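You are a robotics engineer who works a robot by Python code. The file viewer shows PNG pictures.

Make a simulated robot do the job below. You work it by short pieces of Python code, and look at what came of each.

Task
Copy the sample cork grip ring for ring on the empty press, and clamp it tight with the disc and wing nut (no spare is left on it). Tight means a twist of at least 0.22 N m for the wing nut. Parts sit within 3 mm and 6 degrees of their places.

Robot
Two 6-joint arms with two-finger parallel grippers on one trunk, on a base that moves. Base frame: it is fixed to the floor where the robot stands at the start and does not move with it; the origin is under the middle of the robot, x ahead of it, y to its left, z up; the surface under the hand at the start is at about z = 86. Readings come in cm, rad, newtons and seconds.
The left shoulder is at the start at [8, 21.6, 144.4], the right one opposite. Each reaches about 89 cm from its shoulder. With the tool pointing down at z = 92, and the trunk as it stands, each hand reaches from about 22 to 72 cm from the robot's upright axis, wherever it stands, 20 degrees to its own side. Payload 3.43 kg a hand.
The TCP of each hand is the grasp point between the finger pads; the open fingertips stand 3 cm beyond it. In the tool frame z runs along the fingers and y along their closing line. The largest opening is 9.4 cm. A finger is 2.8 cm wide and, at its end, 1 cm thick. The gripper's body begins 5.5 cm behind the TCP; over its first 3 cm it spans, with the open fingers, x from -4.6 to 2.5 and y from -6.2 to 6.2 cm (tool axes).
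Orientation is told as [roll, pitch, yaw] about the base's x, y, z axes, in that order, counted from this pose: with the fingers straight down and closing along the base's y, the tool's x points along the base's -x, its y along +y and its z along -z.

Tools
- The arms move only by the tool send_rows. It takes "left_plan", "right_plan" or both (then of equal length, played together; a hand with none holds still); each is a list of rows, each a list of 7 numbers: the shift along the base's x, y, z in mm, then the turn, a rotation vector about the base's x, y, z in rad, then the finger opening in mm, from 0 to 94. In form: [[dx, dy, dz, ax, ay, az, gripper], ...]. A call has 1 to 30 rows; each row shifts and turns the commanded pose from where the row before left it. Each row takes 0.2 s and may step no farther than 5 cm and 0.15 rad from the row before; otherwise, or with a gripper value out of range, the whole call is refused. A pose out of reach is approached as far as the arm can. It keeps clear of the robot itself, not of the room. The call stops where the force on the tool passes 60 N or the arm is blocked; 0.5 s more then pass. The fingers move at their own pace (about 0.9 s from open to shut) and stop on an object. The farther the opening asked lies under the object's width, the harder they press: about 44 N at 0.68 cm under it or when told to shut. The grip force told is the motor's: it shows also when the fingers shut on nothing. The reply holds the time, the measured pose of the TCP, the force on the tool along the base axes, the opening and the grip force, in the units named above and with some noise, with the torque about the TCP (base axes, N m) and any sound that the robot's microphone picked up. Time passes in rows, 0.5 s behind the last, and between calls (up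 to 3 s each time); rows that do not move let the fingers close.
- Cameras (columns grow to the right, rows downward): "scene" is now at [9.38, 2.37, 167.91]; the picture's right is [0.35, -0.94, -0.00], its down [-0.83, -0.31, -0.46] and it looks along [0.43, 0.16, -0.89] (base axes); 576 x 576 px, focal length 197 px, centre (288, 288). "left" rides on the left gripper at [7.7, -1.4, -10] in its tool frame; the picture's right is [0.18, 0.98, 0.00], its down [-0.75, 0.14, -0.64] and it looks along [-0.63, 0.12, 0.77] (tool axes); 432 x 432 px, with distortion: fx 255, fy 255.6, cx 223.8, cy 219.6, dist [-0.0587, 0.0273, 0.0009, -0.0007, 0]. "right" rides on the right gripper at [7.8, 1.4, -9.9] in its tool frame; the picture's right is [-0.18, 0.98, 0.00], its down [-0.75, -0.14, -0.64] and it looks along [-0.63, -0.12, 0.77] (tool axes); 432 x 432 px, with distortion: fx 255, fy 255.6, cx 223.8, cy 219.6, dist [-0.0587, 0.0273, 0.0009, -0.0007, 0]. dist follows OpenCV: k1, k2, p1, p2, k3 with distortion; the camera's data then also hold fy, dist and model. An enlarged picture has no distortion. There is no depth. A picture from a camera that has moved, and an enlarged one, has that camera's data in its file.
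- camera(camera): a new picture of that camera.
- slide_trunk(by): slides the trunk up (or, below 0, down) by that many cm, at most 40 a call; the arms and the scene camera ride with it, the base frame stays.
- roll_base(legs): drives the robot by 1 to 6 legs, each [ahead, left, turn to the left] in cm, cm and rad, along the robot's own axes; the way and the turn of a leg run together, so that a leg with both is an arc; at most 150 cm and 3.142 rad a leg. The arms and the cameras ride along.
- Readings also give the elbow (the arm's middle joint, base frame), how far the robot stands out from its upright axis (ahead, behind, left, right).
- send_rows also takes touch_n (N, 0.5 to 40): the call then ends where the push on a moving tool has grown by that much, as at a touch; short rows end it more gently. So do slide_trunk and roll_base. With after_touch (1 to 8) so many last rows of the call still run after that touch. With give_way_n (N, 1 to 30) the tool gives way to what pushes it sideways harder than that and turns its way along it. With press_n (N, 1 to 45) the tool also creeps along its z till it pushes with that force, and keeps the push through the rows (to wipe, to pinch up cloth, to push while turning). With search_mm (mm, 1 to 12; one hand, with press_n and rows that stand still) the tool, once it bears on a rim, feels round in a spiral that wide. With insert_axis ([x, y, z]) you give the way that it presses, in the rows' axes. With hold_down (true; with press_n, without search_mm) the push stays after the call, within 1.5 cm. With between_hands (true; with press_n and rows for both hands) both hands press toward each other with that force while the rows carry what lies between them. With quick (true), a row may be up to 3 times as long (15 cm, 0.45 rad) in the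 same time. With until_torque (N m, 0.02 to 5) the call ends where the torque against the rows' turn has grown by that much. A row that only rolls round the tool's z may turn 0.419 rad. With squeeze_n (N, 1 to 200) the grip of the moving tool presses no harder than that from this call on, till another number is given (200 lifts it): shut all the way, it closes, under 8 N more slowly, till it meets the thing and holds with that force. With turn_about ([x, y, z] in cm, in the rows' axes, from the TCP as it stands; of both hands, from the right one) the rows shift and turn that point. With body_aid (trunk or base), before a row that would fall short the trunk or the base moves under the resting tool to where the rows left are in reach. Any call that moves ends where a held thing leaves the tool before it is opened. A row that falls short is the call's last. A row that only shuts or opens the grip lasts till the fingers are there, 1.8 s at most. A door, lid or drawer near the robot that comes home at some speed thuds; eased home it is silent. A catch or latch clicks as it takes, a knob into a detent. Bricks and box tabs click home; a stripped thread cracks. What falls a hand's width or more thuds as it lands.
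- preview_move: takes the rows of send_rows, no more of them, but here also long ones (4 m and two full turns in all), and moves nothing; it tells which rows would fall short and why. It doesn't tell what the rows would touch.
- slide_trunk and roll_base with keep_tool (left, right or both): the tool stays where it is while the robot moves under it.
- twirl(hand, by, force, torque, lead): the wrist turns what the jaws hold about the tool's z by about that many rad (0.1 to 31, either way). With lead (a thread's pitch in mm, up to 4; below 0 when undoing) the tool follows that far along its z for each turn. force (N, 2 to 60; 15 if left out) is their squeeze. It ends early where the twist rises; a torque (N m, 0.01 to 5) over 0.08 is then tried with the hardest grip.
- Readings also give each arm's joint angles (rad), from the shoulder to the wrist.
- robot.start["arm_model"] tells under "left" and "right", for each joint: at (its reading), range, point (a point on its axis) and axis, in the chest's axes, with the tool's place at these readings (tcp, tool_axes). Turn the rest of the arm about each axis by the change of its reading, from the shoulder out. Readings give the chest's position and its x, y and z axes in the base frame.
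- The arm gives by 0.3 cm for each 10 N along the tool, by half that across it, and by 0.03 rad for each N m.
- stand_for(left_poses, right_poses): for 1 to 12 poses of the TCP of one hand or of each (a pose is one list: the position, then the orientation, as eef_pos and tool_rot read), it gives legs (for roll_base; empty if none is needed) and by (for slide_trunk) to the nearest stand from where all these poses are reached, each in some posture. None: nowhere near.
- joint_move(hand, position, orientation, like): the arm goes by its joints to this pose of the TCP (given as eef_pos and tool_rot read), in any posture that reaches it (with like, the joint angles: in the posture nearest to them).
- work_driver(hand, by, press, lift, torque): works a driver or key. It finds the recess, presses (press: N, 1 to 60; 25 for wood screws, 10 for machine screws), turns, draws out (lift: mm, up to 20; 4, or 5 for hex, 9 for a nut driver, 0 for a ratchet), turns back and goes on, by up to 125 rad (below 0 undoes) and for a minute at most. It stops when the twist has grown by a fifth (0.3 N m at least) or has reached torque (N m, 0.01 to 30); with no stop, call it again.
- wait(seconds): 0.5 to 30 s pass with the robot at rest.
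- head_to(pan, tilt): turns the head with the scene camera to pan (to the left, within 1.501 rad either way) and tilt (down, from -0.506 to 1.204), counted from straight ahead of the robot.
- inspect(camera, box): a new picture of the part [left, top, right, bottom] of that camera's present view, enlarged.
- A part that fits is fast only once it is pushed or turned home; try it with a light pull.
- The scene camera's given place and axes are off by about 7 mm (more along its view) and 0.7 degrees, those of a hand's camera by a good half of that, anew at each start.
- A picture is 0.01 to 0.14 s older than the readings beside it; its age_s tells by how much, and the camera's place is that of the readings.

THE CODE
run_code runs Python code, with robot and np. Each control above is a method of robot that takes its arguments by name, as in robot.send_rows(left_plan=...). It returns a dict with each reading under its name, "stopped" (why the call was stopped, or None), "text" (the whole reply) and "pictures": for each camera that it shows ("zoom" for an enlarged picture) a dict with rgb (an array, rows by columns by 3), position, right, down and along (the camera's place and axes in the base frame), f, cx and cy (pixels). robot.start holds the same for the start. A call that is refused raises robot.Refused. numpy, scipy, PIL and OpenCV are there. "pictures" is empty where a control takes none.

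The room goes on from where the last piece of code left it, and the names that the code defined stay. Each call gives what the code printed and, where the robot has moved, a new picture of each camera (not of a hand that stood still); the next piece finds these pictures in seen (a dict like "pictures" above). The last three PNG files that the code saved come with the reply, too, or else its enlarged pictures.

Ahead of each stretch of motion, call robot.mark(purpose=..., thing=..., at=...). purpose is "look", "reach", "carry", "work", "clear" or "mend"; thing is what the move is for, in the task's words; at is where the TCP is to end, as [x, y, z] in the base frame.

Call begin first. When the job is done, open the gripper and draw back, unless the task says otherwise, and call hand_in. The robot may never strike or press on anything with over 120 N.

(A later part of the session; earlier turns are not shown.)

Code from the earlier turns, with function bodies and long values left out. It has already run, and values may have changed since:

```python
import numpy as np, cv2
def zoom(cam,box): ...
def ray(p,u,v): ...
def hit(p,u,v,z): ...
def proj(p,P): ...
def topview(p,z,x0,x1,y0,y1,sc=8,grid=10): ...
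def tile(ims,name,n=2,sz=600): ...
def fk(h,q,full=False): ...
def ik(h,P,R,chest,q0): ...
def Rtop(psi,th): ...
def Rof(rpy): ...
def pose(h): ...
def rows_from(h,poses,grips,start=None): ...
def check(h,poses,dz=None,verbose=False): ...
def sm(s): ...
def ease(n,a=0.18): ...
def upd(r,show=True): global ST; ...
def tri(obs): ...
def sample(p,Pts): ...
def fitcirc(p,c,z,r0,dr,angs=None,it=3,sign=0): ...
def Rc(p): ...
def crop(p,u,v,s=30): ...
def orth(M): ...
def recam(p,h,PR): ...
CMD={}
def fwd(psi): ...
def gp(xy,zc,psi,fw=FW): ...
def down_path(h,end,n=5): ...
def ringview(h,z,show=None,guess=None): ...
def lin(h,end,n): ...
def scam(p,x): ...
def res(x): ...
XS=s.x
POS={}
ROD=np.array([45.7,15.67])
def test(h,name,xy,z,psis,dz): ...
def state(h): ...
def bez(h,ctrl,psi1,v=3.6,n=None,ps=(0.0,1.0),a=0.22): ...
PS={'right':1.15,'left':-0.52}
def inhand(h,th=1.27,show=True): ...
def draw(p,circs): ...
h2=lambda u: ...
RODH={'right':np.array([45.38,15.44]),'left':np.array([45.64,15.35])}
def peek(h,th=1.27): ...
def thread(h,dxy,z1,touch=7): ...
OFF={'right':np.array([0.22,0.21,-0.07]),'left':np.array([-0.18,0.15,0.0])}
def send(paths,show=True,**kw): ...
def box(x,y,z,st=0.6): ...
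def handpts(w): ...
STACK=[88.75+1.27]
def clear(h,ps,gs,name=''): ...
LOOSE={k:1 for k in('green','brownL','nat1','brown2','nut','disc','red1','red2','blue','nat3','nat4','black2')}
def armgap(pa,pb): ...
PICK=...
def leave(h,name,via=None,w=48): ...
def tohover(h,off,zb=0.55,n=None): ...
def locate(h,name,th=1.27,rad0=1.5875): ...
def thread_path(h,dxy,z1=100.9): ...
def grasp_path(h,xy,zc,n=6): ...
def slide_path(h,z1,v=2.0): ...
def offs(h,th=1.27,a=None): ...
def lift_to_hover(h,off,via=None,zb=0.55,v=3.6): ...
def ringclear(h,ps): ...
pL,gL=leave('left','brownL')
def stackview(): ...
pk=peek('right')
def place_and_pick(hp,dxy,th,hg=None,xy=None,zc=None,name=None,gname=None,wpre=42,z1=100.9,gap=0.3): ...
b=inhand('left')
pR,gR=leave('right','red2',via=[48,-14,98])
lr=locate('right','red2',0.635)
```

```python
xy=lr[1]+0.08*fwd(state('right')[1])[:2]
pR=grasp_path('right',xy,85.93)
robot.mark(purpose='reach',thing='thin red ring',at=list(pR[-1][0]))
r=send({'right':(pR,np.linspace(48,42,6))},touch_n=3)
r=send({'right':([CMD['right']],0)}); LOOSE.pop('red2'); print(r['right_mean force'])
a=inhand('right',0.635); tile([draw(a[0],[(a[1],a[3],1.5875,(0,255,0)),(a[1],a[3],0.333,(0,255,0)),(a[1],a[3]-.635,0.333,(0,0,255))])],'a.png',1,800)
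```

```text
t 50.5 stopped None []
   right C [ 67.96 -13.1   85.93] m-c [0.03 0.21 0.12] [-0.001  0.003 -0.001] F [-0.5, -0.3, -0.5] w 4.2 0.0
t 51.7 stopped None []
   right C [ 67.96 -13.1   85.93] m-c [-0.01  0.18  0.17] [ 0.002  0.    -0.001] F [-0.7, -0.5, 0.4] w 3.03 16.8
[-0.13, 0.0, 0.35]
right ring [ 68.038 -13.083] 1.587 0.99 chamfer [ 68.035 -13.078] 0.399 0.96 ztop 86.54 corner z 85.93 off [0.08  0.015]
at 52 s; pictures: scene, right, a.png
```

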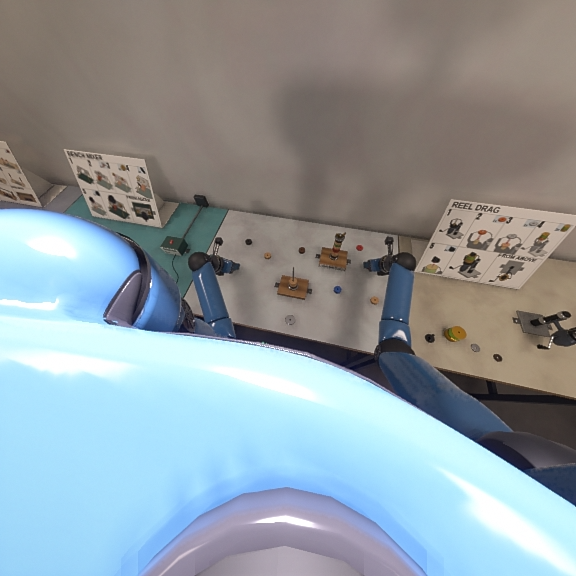

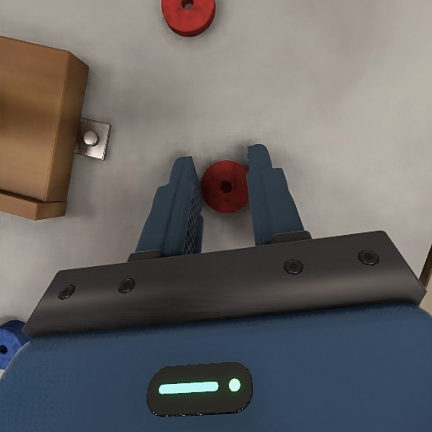

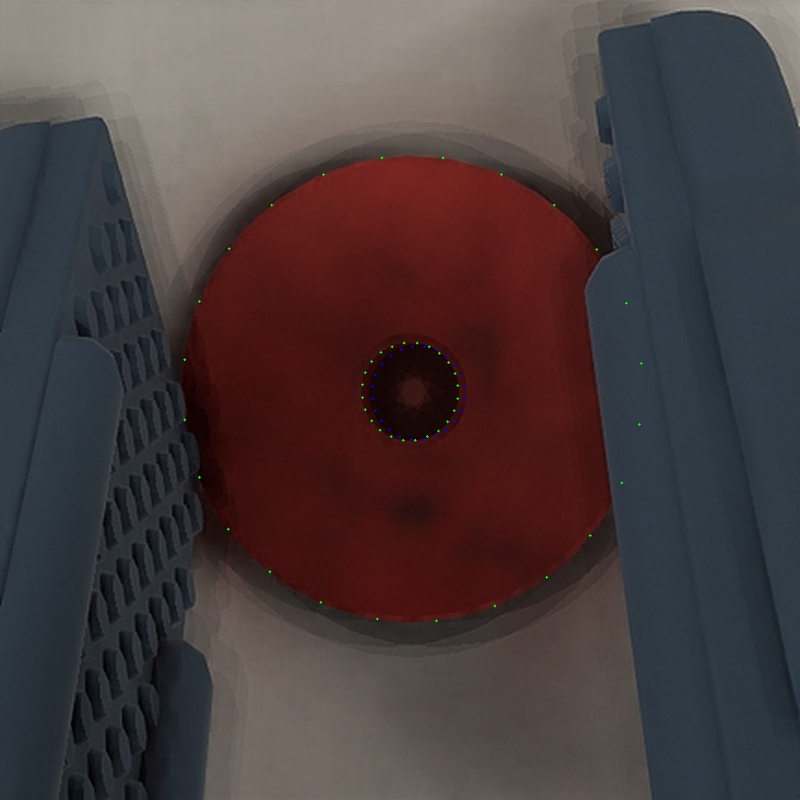

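```python
pR=lift_to_hover('right',offs('right',a=a),via=[50,-14,106],zb=0.45)
check('right',pR); clear('right',pR,0); ringclear('right',pR); print(len(pR))
robot.mark(purpose='carry',thing='thin red ring',at=list(pR[-1][0]))
r=send({'right':(pR,0)})
pk=peek('right',0.635); tile([draw(pk[0],[(pk[2],pk[3],1.5875,(0,255,0)),(pk[2],pk[3],0.333,(0,255,0)),(pk[2],pk[3]-.635,0.333,(0,0,255))]),pk[1],stackview()],'a.png',3,600)
```

```text
right margin (np.float64(0.12), 'j6', 11) err 0.00 min elbow z 105 end q [-0.67  0.32  0.    1.96  0.26 -1.74  2.78]
  clear right {'rod': (1.3, 18)}
  ring-rod [9.9 6.8 4.  2.4 1.6 0.8 0.4]
19
t 55.9 stopped None []
   right C [ 45.28  15.28 103.05] m-c [-0.01  0.25  0.16] [ 0.    -0.003 -0.   ] F [-1.0, -0.1, -0.3] w 3.03 16.9
right ring [45.34  15.344] 1.587 0.96 chamfer [45.317 15.375] 0.37 0.94 ztop 103.64 corner z 103.05 off [0.055 0.061]
at 56 s; pictures: scene, right, a.png
```

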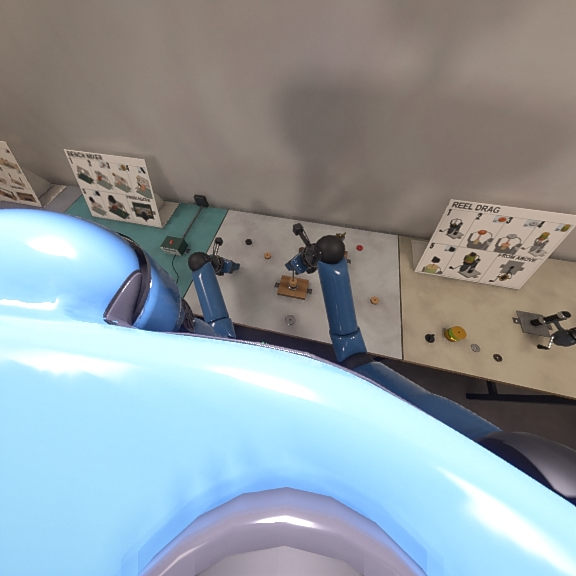

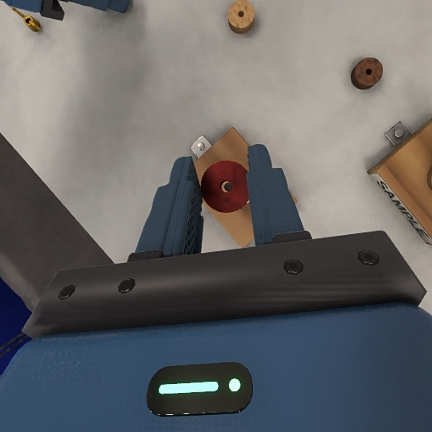

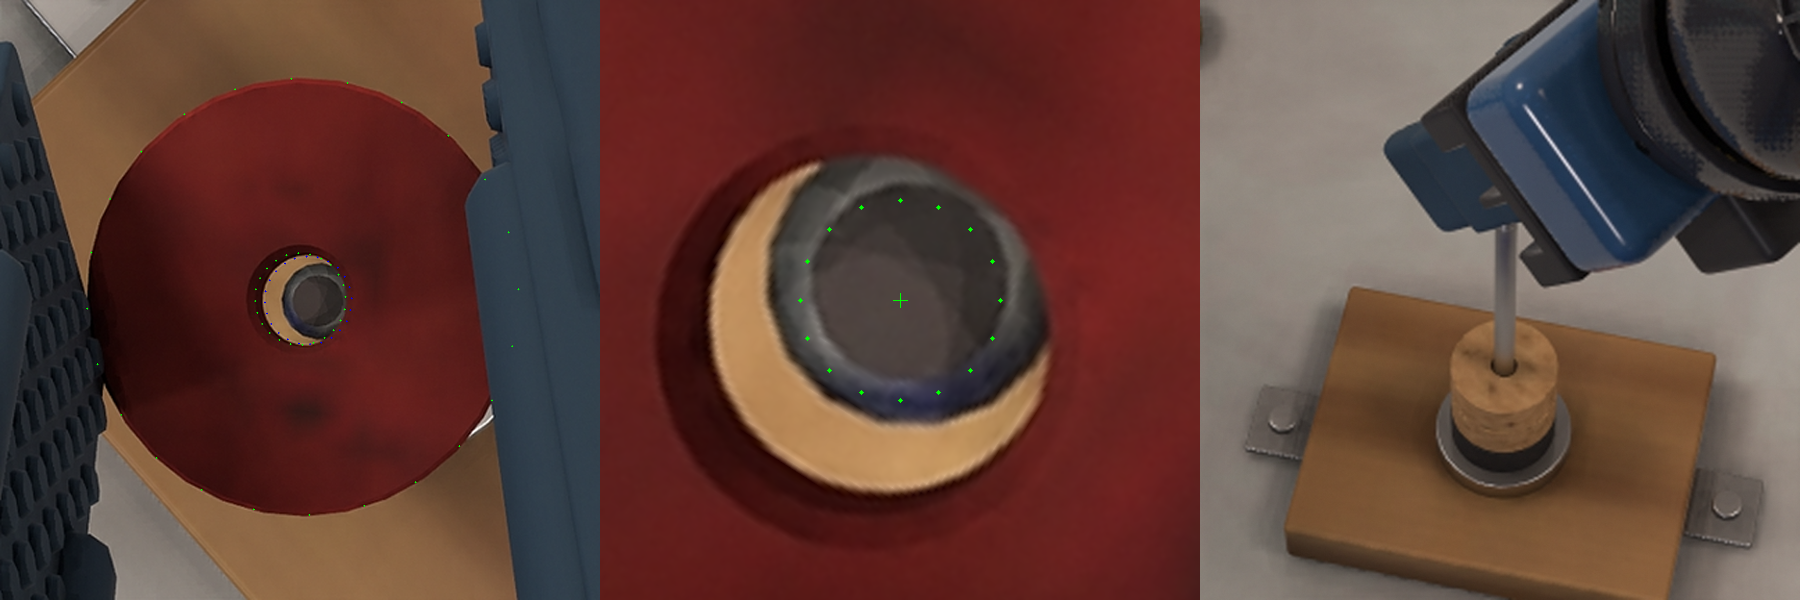

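```python
r=place_and_pick('right',[0.03,-0.01],0.635,name='thin red ring',gap=0.2,z1=101.3)
def swap(hl,name,hc,off,via=None,viac=None,zb=0.55,label='',w=48,run=True,delay=2):
    pl,gl=leave(hl,name,via,w); pc=lift_to_hover(hc,off,viac,zb)
    pc=[CMD[hc]]*delay+pc
    check(hl,pl);check(hc,pc);clear(hl,pl,gl);clear(hc,pc,0);armgap(pl,pc);ringclear(hc,pc);print(len(pl),len(pc))
    if run:
        robot.mark(purpose='carry',thing=label,at=list(pc[-1][0]))
        return send({hl:(pl,gl),hc:(pc,0)})
if not r['stopped']:
    r=swap('right','red1','left',offs('left'),via=[48,-22,99],label='brown ring',delay=4)
    lr=locate('right','red1',0.635); pk=peek('left'); tile([lr[0],pk[1],stackview()],'a.png',3,600)
```

```text
t 57.5 stopped None []
   right C [ 45.31  15.27 101.3 ] m-c [0.21 0.1  0.06] [ 0.003 -0.005 -0.002] F [0.5, 0.4, 0.0] w 3.03 16.3
t 59.1 stopped None []
   right C [45.31 15.27 92.76] m-c [0.25 0.31 0.08] [ 0.003 -0.005 -0.002] F [-0.2, -0.1, 0.5] w 3.03 16.9
left ring [45.935 44.607] 1.588 0.72 chamfer [45.899 44.61 ] 0.37 0.9 ztop 87.30 corner z 86.20 off [0.013 0.01 ]
right margin (np.float64(0.29), 'j7', 20) err 0.00 min elbow z 103 end q [-0.15  0.76  0.    0.76  0.23 -0.97  2.72]
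left margin (np.float64(0.03), 'j6', 14) err 0.00 min elbow z 102 end q [-0.   -0.01  0.    2.42  0.29 -1.87  2.79]
  clear right {'rod': (1.7, 0), 'stack': (0.8, 1), 'sampleblock': (2.6, 20), 'red1': (2.0, 20)}
  clear left {'rod': (1.2, 18)}
  hand gap 21.3 at 0
  ring-rod [11.2  8.1  5.   2.7  1.9  1.   0.5]
21 19
t 64.4 stopped None []
   right C [77.15 -6.73 89.3 ] m-c [0.25 0.19 0.24] [ 0.004  0.004 -0.001] F [0.5, 0.2, 0.7] w 4.83 0.0
   left C [ 45.66  15.38 103.15] m-c [-0.17  0.11 -0.09] [-0.002 -0.003  0.   ] F [-0.1, 0.8, 0.0] w 3.06 16.8
right red1 hole [77.071 -6.778] 0.333 0.71 outer [77.069 -6.772] 1.562 1.0 ztop 86.53 vs plan [-0.08 -0.04]
left ring [45.677 15.382] 1.588 1.0 chamfer [45.674 15.379] 0.397 0.88 ztop 104.27 corner z 103.15 off [ 0.02  -0.002]
at 64 s; pictures: scene, right, left, a.png
```

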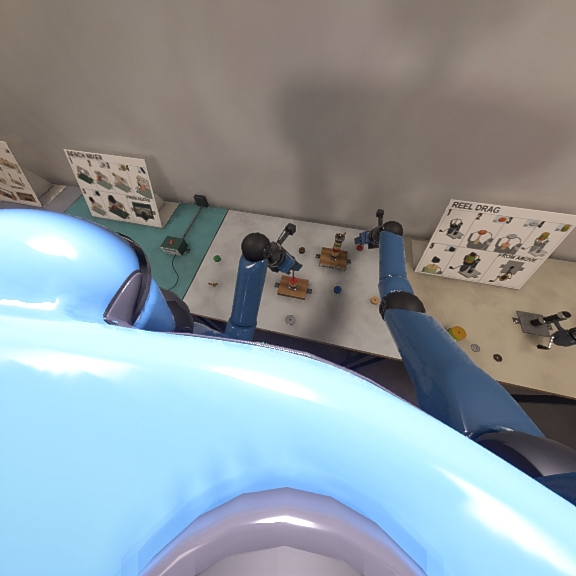

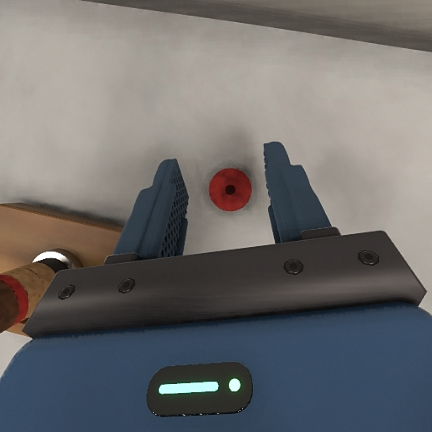

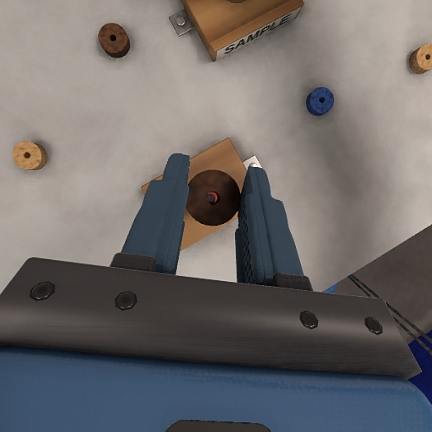

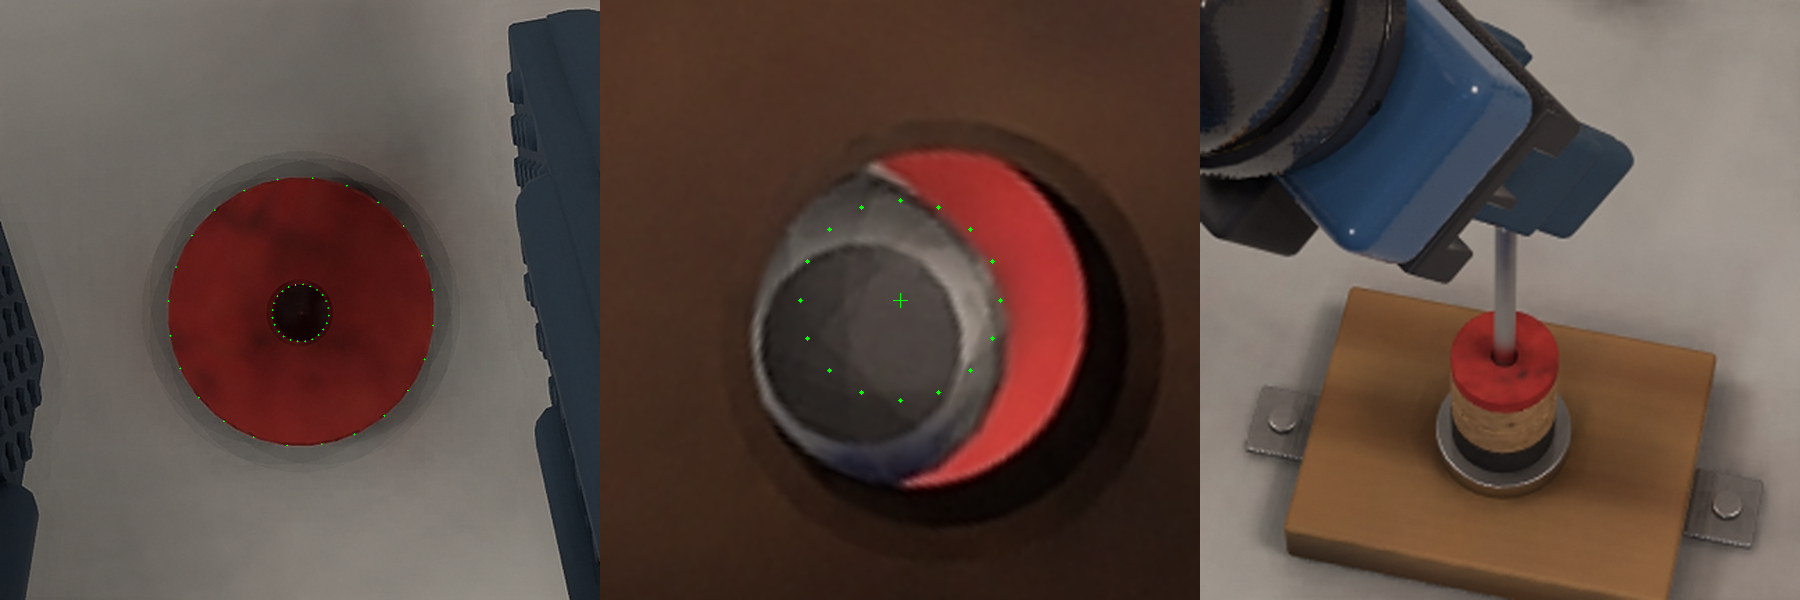

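```python
xy=lr[1]+0.08*fwd(state('right')[1])[:2]
r=place_and_pick('left',[-0.075,0.07],1.27,'right',xy,85.98,'brown ring','red1')
a=inhand('right',0.635); tile([draw(a[0],[(a[1],a[3],1.5875,(0,255,0))]),stackview()],'a.png',2,600)
swap('left','nat1','right',offs('right',a=a),viac=[52,-20,107],zb=0.45,run=False)
```

```text
t 66.6 stopped None []
   left C [ 45.58  15.45 100.9 ] m-c [-0.24  0.12  0.02] [-0.002 -0.003  0.   ] F [-0.3, -0.6, 0.2] w 3.06 16.7
   right C [77.14 -6.73 85.98] m-c [0.25 0.25 0.16] [ 0.004  0.004 -0.001] F [-0.5, -0.2, -1.3] w 4.2 0.0
t 68.4 stopped None []
   left C [45.58 15.45 93.49] m-c [-0.13  0.07  0.01] [-0.002 -0.003  0.002] F [0.1, 0.6, -0.6] w 3.07 20.5
   right C [77.14 -6.73 85.98] m-c [0.25 0.22 0.16] [ 0.004  0.004 -0.001] F [0.7, -0.2, 0.2] w 3.04 16.5
right ring [77.19  -6.738] 1.587 1.0 chamfer [77.189 -6.736] 0.396 0.93 ztop 86.54 corner z 85.98 off [ 0.051 -0.005]
left margin (np.float64(0.27), 'j4', 3) err 0.00 min elbow z 102 end q [ 0.39  0.17  0.    1.71  0.41 -1.45  2.39]
right margin (np.float64(0.13), 'j6', 14) err 0.00 min elbow z 105 end q [-0.67  0.32  0.    1.96  0.26 -1.74  2.78]
  clear left {'rod': (1.1, 4), 'stack': (0.8, 2), 'nat1': (2.0, 11)}
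  clear right {'sampleblock': (2.8, 1), 'rod': (1.3, 21)}
  hand gap 14.0 at 21
  ring-rod [9.9 6.6 3.9 2.3 1.6 0.8 0.4]
12 22
at 68 s; pictures: scene, right, left, a.png
```

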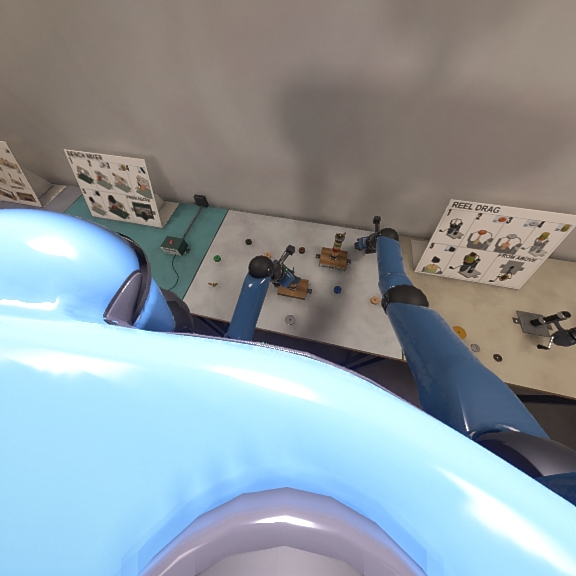

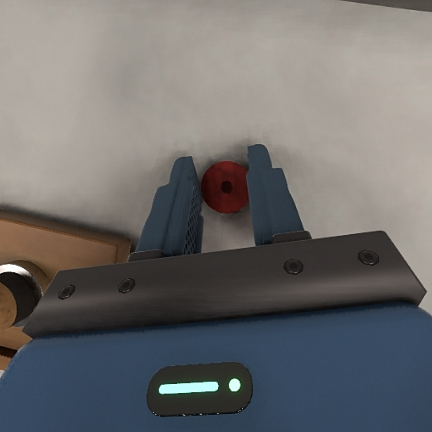

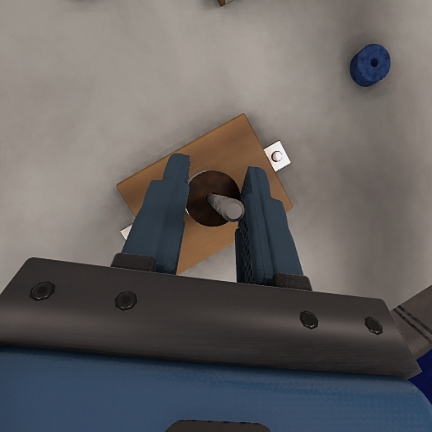

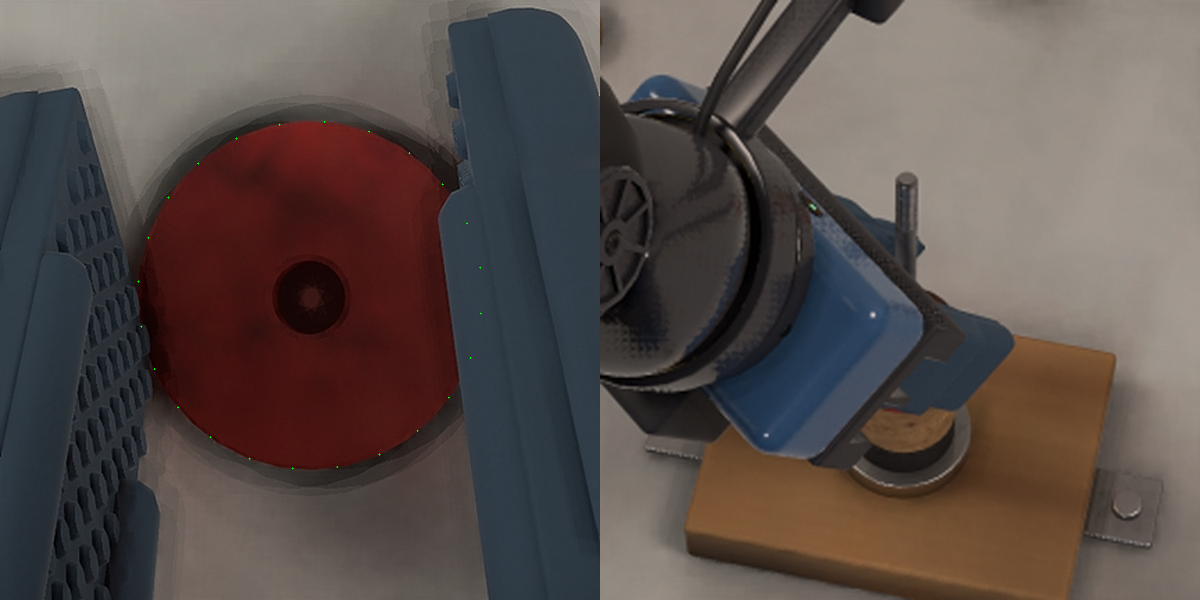

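```python
r=swap('left','nat1','right',offs('right',a=a),via=[38,29,96],viac=[52,-22,107],zb=0.45,label='thin red ring')
lr=locate('left','nat1'); pk=peek('right',0.635); tile([lr[0],pk[1],stackview()],'a.png',3,600)
```

```text
left margin (np.float64(0.2), 'j4', 4) err 0.00 min elbow z 102 end q [ 0.39  0.17  0.    1.71  0.41 -1.45  2.39]
right margin (np.float64(0.13), 'j6', 16) err 0.00 min elbow z 105 end q [-0.67  0.32  0.    1.96  0.26 -1.74  2.78]
  clear left {'rod': (1.7, 1), 'stack': (0.8, 2), 'nat1': (2.0, 12)}
  clear right {'sampleblock': (2.8, 1), 'rod': (1.3, 22)}
  hand gap 14.0 at 22
  ring-rod [9.1 6.  3.5 2.2 1.5 0.7 0.4]
13 23
t 73.8 stopped None []
   left C [57.13 32.6  89.3 ] m-c [-0.12  0.14  0.07] [ 0.006 -0.001 -0.005] F [-0.3, -0.4, 0.8] w 4.87 0.1
   right C [ 45.32  15.31 103.05] m-c [0.11 0.24 0.15] [-0.001  0.002 -0.   ] F [0.8, 0.0, -0.5] w 3.02 21.3
left nat1 hole [57.086 32.632] 0.336 0.65 outer [57.088 32.632] 1.58 0.64 ztop 87.28 vs plan [-0.04  0.04]
right ring [45.361 15.34 ] 1.588 0.86 chamfer [45.341 15.362] 0.38 0.88 ztop 103.59 corner z 103.05 off [0.045 0.032]
at 74 s; pictures: scene, right, left, a.png
```

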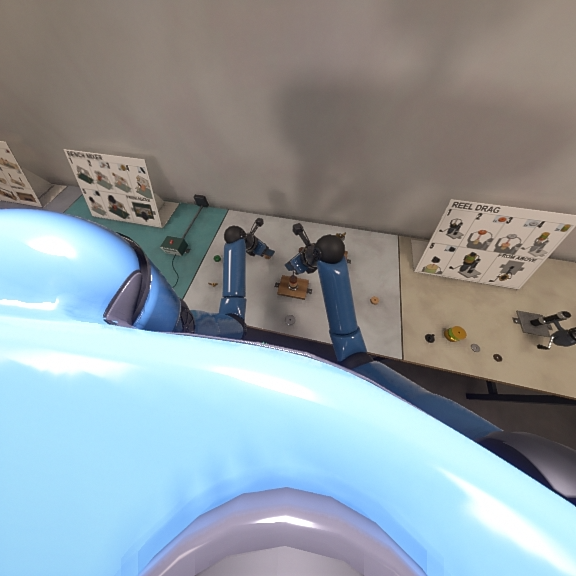

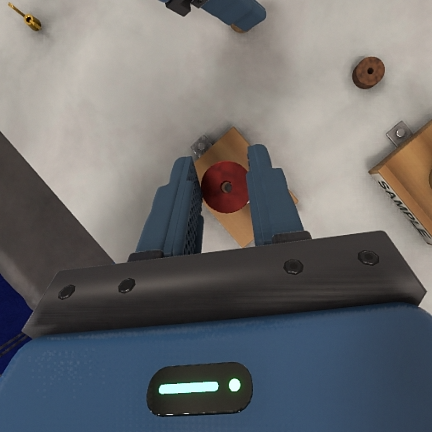

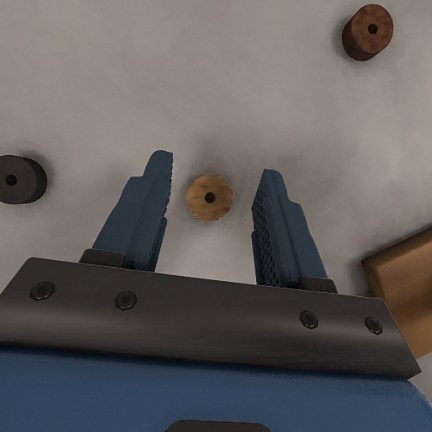

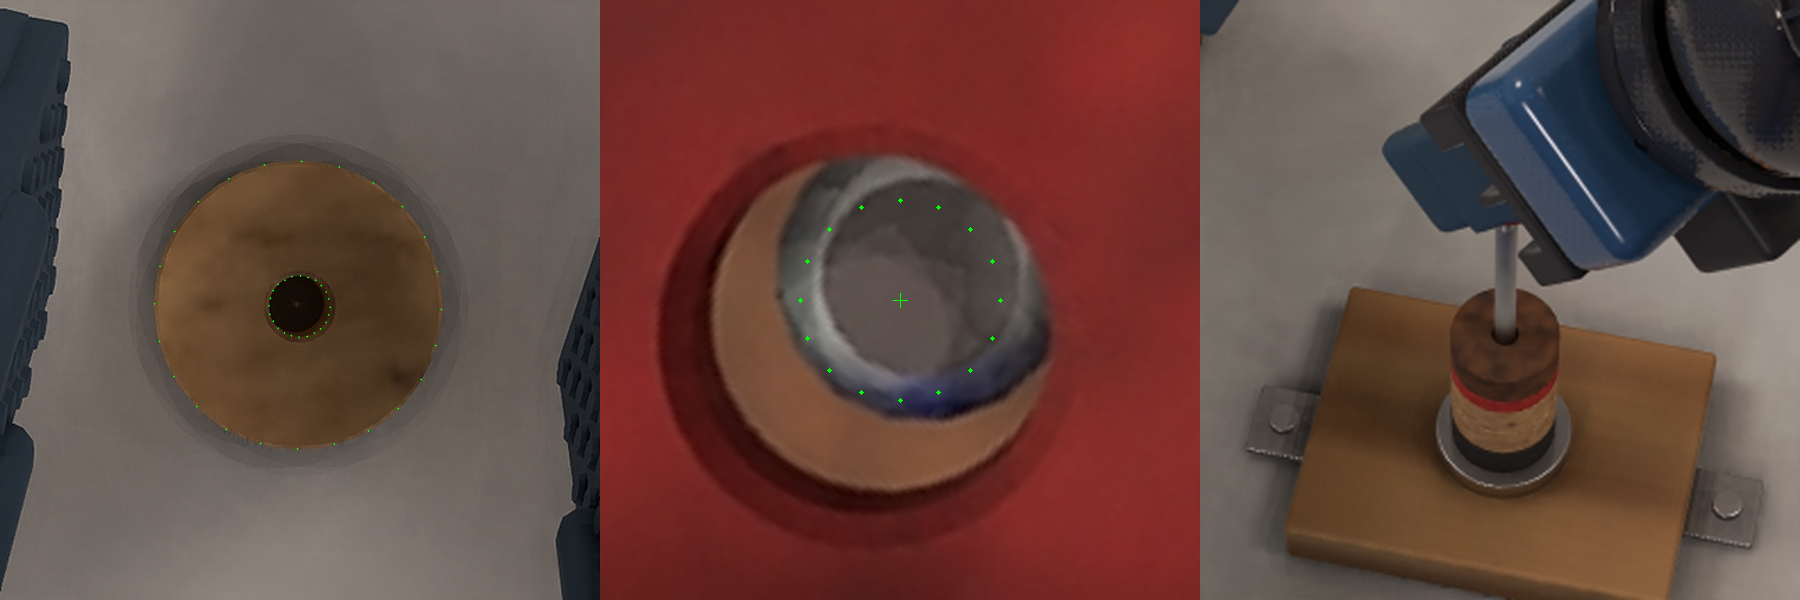

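```python
r=place_and_pick('right',[0.04,-0.035],0.635,'left',lr[1],86.2,'thin red ring','nat1',gap=0.2,z1=101.3)
b=inhand('left')
if not r['stopped'] and 2.9<r['left_grip_width']<3.2:
    r=swap('right','nat3','left',offs('left',a=b),label='natural ring',delay=3)
    lr=locate('right','nat3'); pk=peek('left'); tile([lr[0],pk[1],stackview()],'a.png',3,600)
```

```text
t 75.9 stopped None []
   right C [ 45.36  15.27 101.3 ] m-c [0.01 0.28 0.05] [-0.001  0.002 -0.   ] F [0.0, 0.2, -0.1] w 3.02 21.2
   left C [57.09 32.63 86.2 ] m-c [-0.1   0.21  0.12] [-0.002 -0.002 -0.006] F [0.1, 0.0, 0.4] w 4.25 0.1
t 77.3 stopped None []
   right C [45.36 15.27 94.66] m-c [0.01 0.24 0.01] [-0.     0.     0.001] F [0.5, -0.4, -0.3] w 3.02 21.9
   left C [57.09 32.63 86.2 ] m-c [-0.13  0.21  0.16] [-0.002 -0.002 -0.006] F [0.1, -0.5, 1.4] w 3.08 17.2
left ring [57.052 32.651] 1.588 0.81 chamfer [57.047 32.652] 0.398 0.97 ztop 87.23 corner z 86.20 off [-0.036  0.019]
right margin (np.float64(0.29), 'j7', 1) err 0.00 min elbow z 102 end q [ 0.11 -0.02  0.    1.94  0.37 -1.45  2.48]
left margin (np.float64(0.06), 'j6', 12) err 0.00 min elbow z 102 end q [-0.   -0.01  0.    2.42  0.29 -1.87  2.79]
  clear right {'rod': (1.8, 3), 'stack': (0.8, 2), 'nat3': (2.1, 14)}
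  clear left {'rod': (1.2, 15)}
  hand gap 13.1 at 0
  ring-rod [10.8  8.   5.3  2.9  2.   1.   0.5]
15 16
t 81.3 stopped None []
   right C [ 51.92 -18.3   89.3 ] m-c [-0.06  0.3   0.09] [-0.005  0.002 -0.   ] F [0.5, -0.2, -0.5] w 4.8 0.0
   left C [ 45.66  15.4  103.15] m-c [-0.27  0.04  0.15] [-0.003 -0.007 -0.002] F [0.5, -0.2, -0.5] w 3.08 17.1
right nat3 hole [ 51.867 -18.287] 0.334 0.85 outer [ 51.869 -18.286] 1.578 0.92 ztop 87.36 vs plan [-0.05  0.01]
left ring [45.625 15.432] 1.587 0.78 chamfer [45.625 15.427] 0.399 1.0 ztop 104.17 corner z 103.15 off [-0.037  0.027]
at 81 s; pictures: scene, right, left, a.png
```

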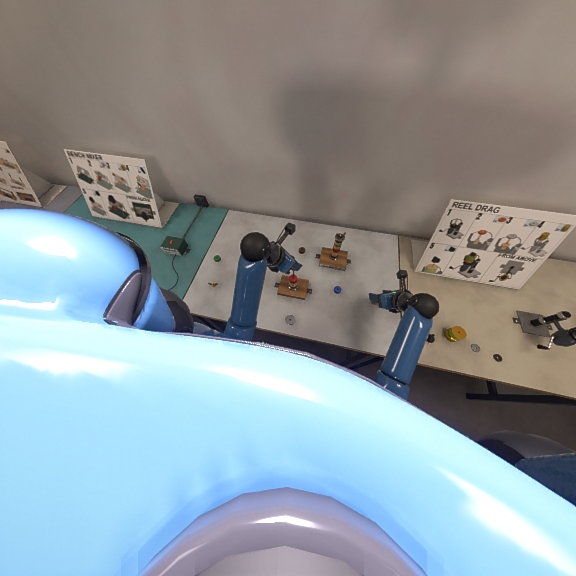

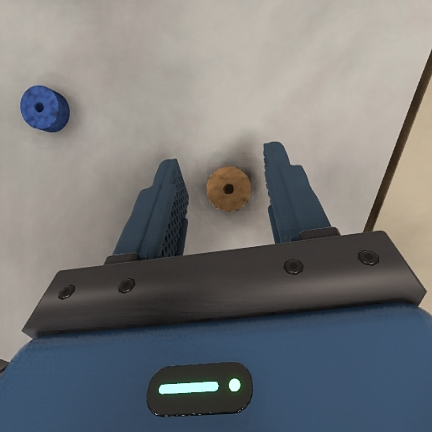

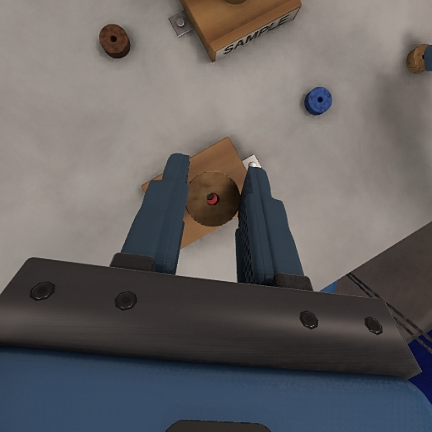

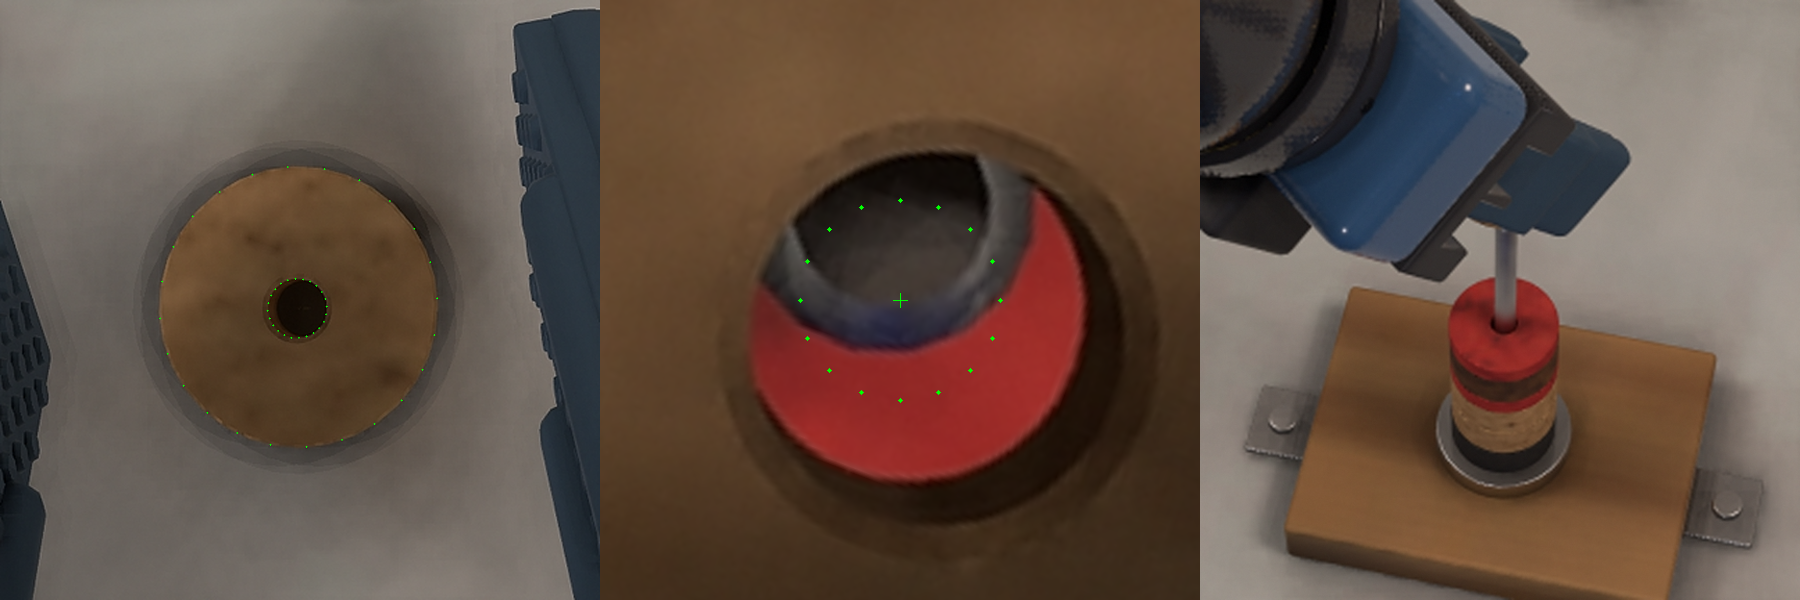

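```python
keep=RODH['left'].copy()
r=place_and_pick('left',[0.16,0.02],1.27,'right',lr[1],86.2,'natural ring','nat3')
RODH['left']=keep+[0.04,0]
a=inhand('right')
if not r['stopped']:
    pL,gL=leave('left','green',via=[38,40,97]); check('left',pL); clear('left',pL,gL)
    robot.mark(purpose='reach',thing='green ring',at=list(pL[-1][0]))
    r=send({'left':(pL,gL)})
    lr=locate('left','green'); tile([lr[0],a[0]['rgb'],stackview()],'a.png',3,600)
```

```text
t 83.8 stopped None []
   left C [ 45.82  15.42 100.9 ] m-c [-0.26  0.06  0.02] [-0.003 -0.004 -0.001] F [-2.0, -0.8, 0.1] w 3.08 16.4
   right C [ 51.87 -18.29  86.2 ] m-c [0.02 0.12 0.24] [-0.003 -0.     0.002] F [-0.1, -1.0, -0.3] w 4.21 0.0
t 85.2 stopped None []
   left C [45.82 15.42 95.4 ] m-c [-0.3  -0.01  0.08] [ 0.001 -0.005 -0.003] F [2.1, -3.0, 1.4] w 3.01 20.1
   right C [ 51.87 -18.29  86.2 ] m-c [0.22 0.   0.13] [-0.001  0.001  0.001] F [0.3, 0.1, 0.1] w 3.02 17.0
right ring [ 51.935 -18.27 ] 1.588 1.0 chamfer [ 51.931 -18.267] 0.395 0.82 ztop 87.21 corner z 86.20 off [0.065 0.017]
left margin (np.float64(0.2), 'j4', 6) err 0.00 min elbow z 102 end q [ 0.85  0.17  0.    1.71  0.37 -1.41  2.47]
  clear left {'rod': (1.9, 3), 'stack': (0.5, 3), 'green': (2.0, 17)}
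t 89.8 stopped None []
   left C [47.29 54.11 89.3 ] m-c [-0.24  0.05 -0.07] [ 0.001 -0.004 -0.005] F [0.0, -0.4, 0.6] w 4.83 0.1
left green hole [47.202 54.199] 0.338 0.85 outer [47.202 54.199] 1.592 0.97 ztop 87.41 vs plan [-0.09  0.09]
at 90 s; pictures: scene, right, left, a.png
```

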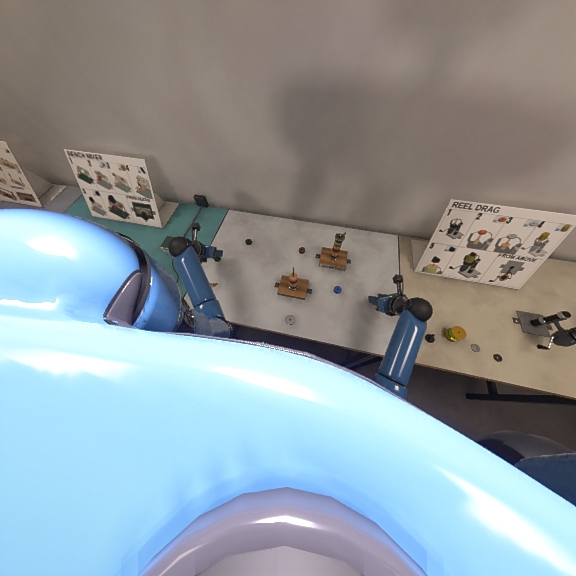

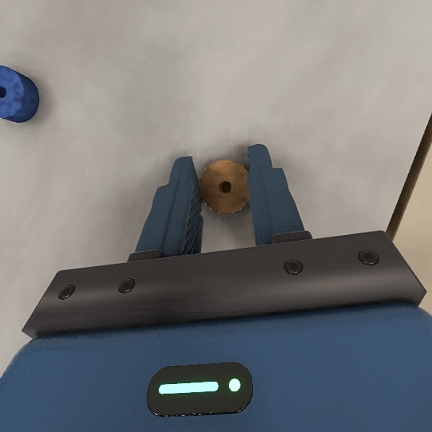

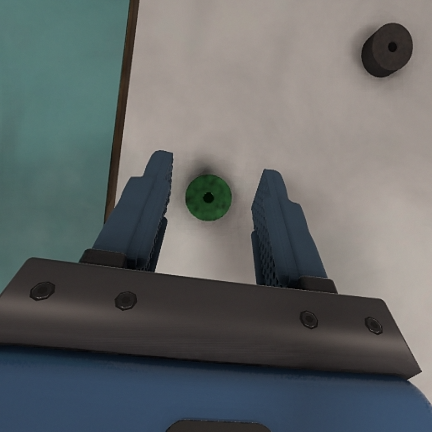

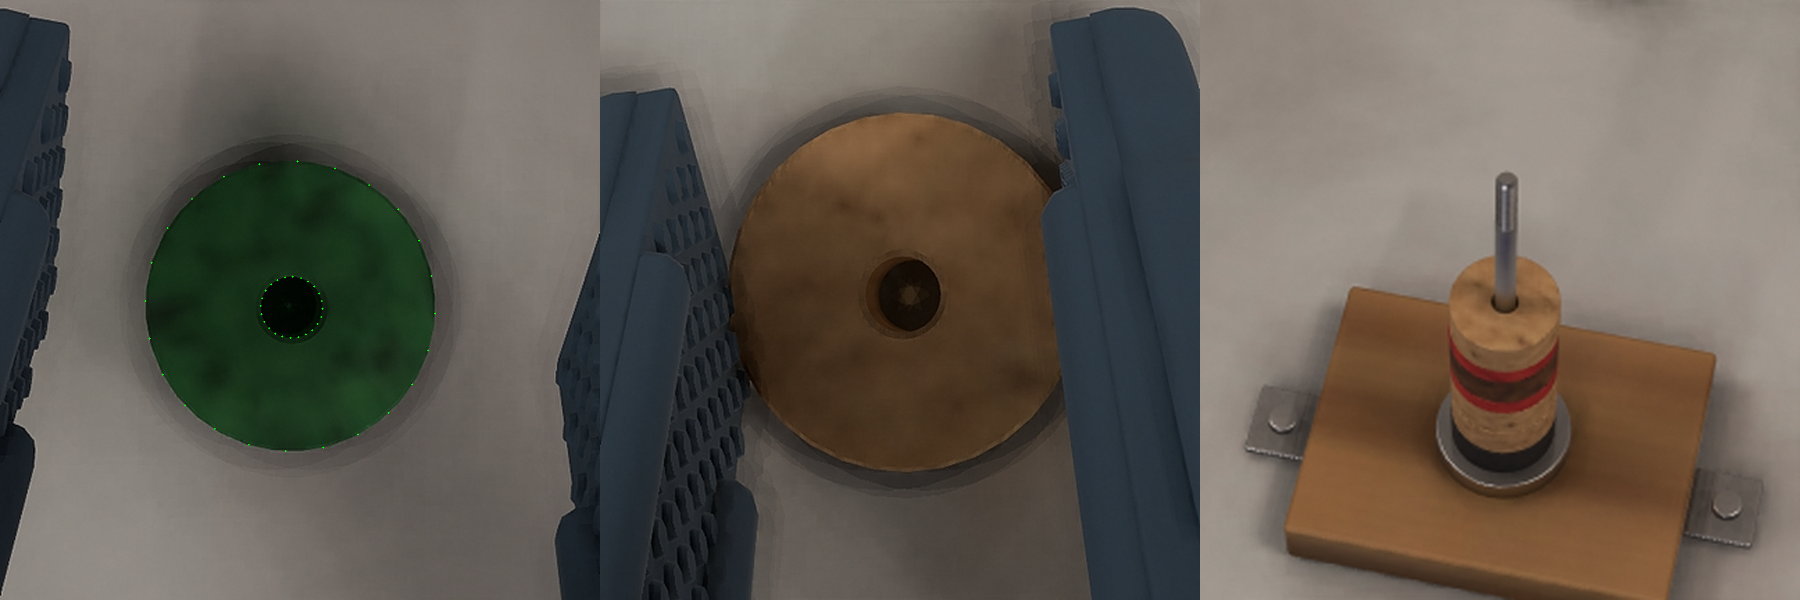

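```python
pL=grasp_path('left',lr[1],86.27,5)
robot.mark(purpose='reach',thing='green ring',at=list(pL[-1][0]))
r=send({'left':(pL+[pL[-1]],[47,45,43,42,42,0])}); LOOSE.pop('green')
b=inhand('left')
if 2.9<r['left_grip_width']<3.2:
    pL=lift_to_hover('left',offs('left',a=b)); check('left',pL); clear('left',pL,0); ringclear('left',pL)
    robot.mark(purpose='carry',thing='green ring',at=list(pL[-1][0]))
    r=send({'left':(pL,0)})
    pk=peek('left'); tile([pk[0]['rgb'],pk[1],stackview()],'a.png',3,600)
```

```text
t 92.8 stopped None []
   left C [47.2  54.2  86.27] m-c [-0.1   0.14 -0.09] [-0.001 -0.004 -0.005] F [-0.4, 0.1, -0.4] w 3.03 20.8
left ring [47.21  54.204] 1.587 0.74 chamfer [47.18  54.185] 0.373 0.85 ztop 87.39 corner z 86.27 off [0.008 0.004]
left margin (np.float64(0.02), 'j6', 12) err 0.00 min elbow z 102 end q [-0.01 -0.02  0.    2.43  0.29 -1.87  2.79]
  clear left {'rod': (1.2, 17)}
  ring-rod [10.4  7.1  4.1  2.3  1.7  0.9  0.5]
t 96.8 stopped None []
   left C [ 45.66  15.43 103.15] m-c [-0.13  0.12 -0.04] [-0.003 -0.007 -0.006] F [-0.1, -0.8, 0.3] w 3.03 21.7
left ring [45.67 15.43] 1.588 1.0 chamfer [45.667 15.426] 0.397 0.89 ztop 104.28 corner z 103.15 off [0.011 0.001]
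at 97 s; pictures: scene, left, a.png
```

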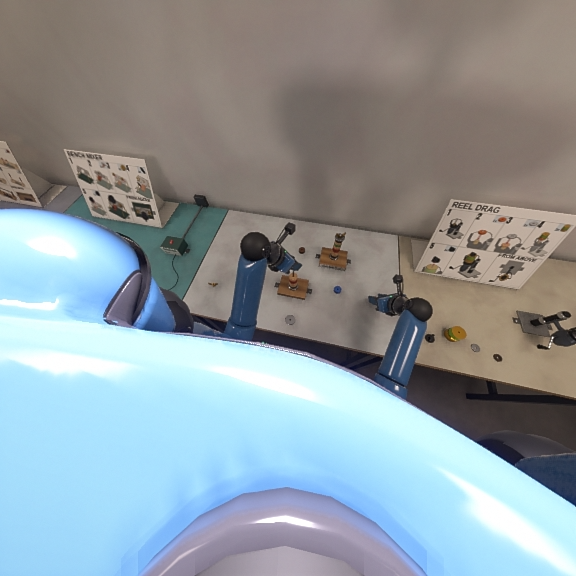

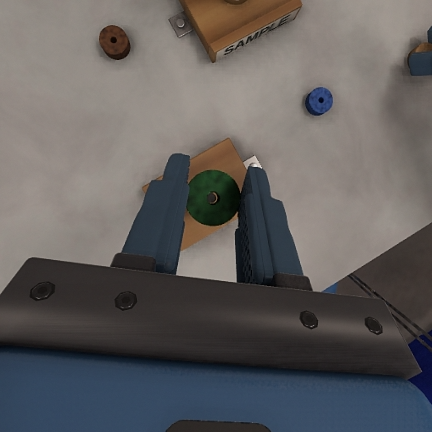

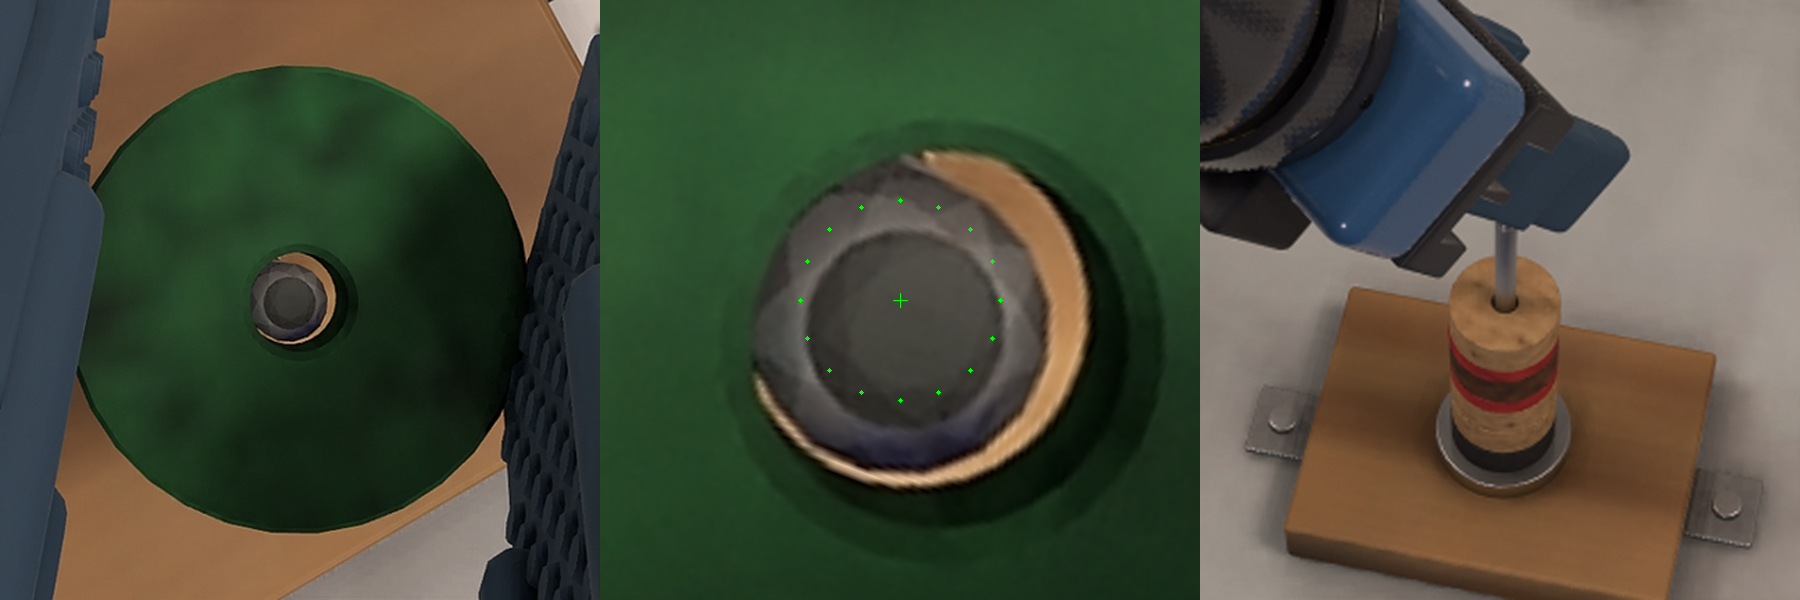

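```python
def leave(h,name,via=None,w=48):
    C,psi=state(h); T=np.r_[POS[name][:2]-OFF[h][:2],89.3]
    c1=C-10.5*fwd(psi)+[0,0,1.0]
    ctrl=[c1]+([np.array(via)] if via is not None else [])+[T+[0,0,6],T]
    ps=[CMD[h]]*2+bez(h,ctrl,PICK[name],ps=(0.15,1))
    return ps,[w]*len(ps)
r=place_and_pick('left',[-0.05,-0.01],1.27,name='green ring')
if not r['stopped']:
    r=swap('left','black2','right',offs('right'),via=[42,36,98],label='natural ring')
    lr=locate('left','black2'); pk=peek('right'); tile([lr[0],pk[1],stackview()],'a.png',3,600)
```

```text
t 98.5 stopped None []
   left C [ 45.61  15.42 100.9 ] m-c [-0.2   0.14  0.01] [-0.003 -0.007 -0.006] F [-0.6, 0.0, 0.5] w 3.03 21.5
t 100.2 stopped None []
   left C [45.61 15.42 96.67] m-c [-0.08  0.17  0.11] [-0.003 -0.007 -0.006] F [0.0, 0.6, -0.7] w 3.03 21.1
right ring [ 51.935 -18.269] 1.588 1.0 chamfer [ 51.931 -18.267] 0.396 0.83 ztop 87.21 corner z 86.20 off [0.066 0.017]
left margin (np.float64(0.17), 'j4', 5) err 0.00 min elbow z 102 end q [ 0.54  0.37  0.    1.43  0.38 -1.34  2.45]
right margin (np.float64(0.14), 'j6', 13) err 0.00 min elbow z 102 end q [-0.67  0.32  0.    1.97  0.27 -1.75  2.78]
  clear left {'rod': (1.9, 2), 'stack': (0.8, 3), 'black2': (2.0, 16)}
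  clear right {'rod': (1.4, 18)}
  hand gap 25.8 at 18
  ring-rod [10.3  7.2  4.3  2.4  1.7  0.9  0.5]
17 19
t 104.7 stopped None []
   left C [61.46 44.89 89.3 ] m-c [-0.11  0.01  0.23] [-0.003  0.002 -0.007] F [1.0, 0.7, -0.2] w 4.87 0.0
   right C [ 45.34  15.27 103.15] m-c [0.17 0.1  0.08] [-0.     0.001 -0.003] F [-0.2, 0.0, -0.3] w 3.02 16.5
left black2 hole [61.386 45.001] 0.333 0.87 outer [61.387 45.002] 1.567 0.98 ztop 87.14 vs plan [-0.07  0.11]
right ring [45.374 15.319] 1.587 0.74 chamfer [45.377 15.323] 0.397 0.82 ztop 104.11 corner z 103.15 off [0.037 0.054]
at 105 s; pictures: scene, right, left, a.png
```

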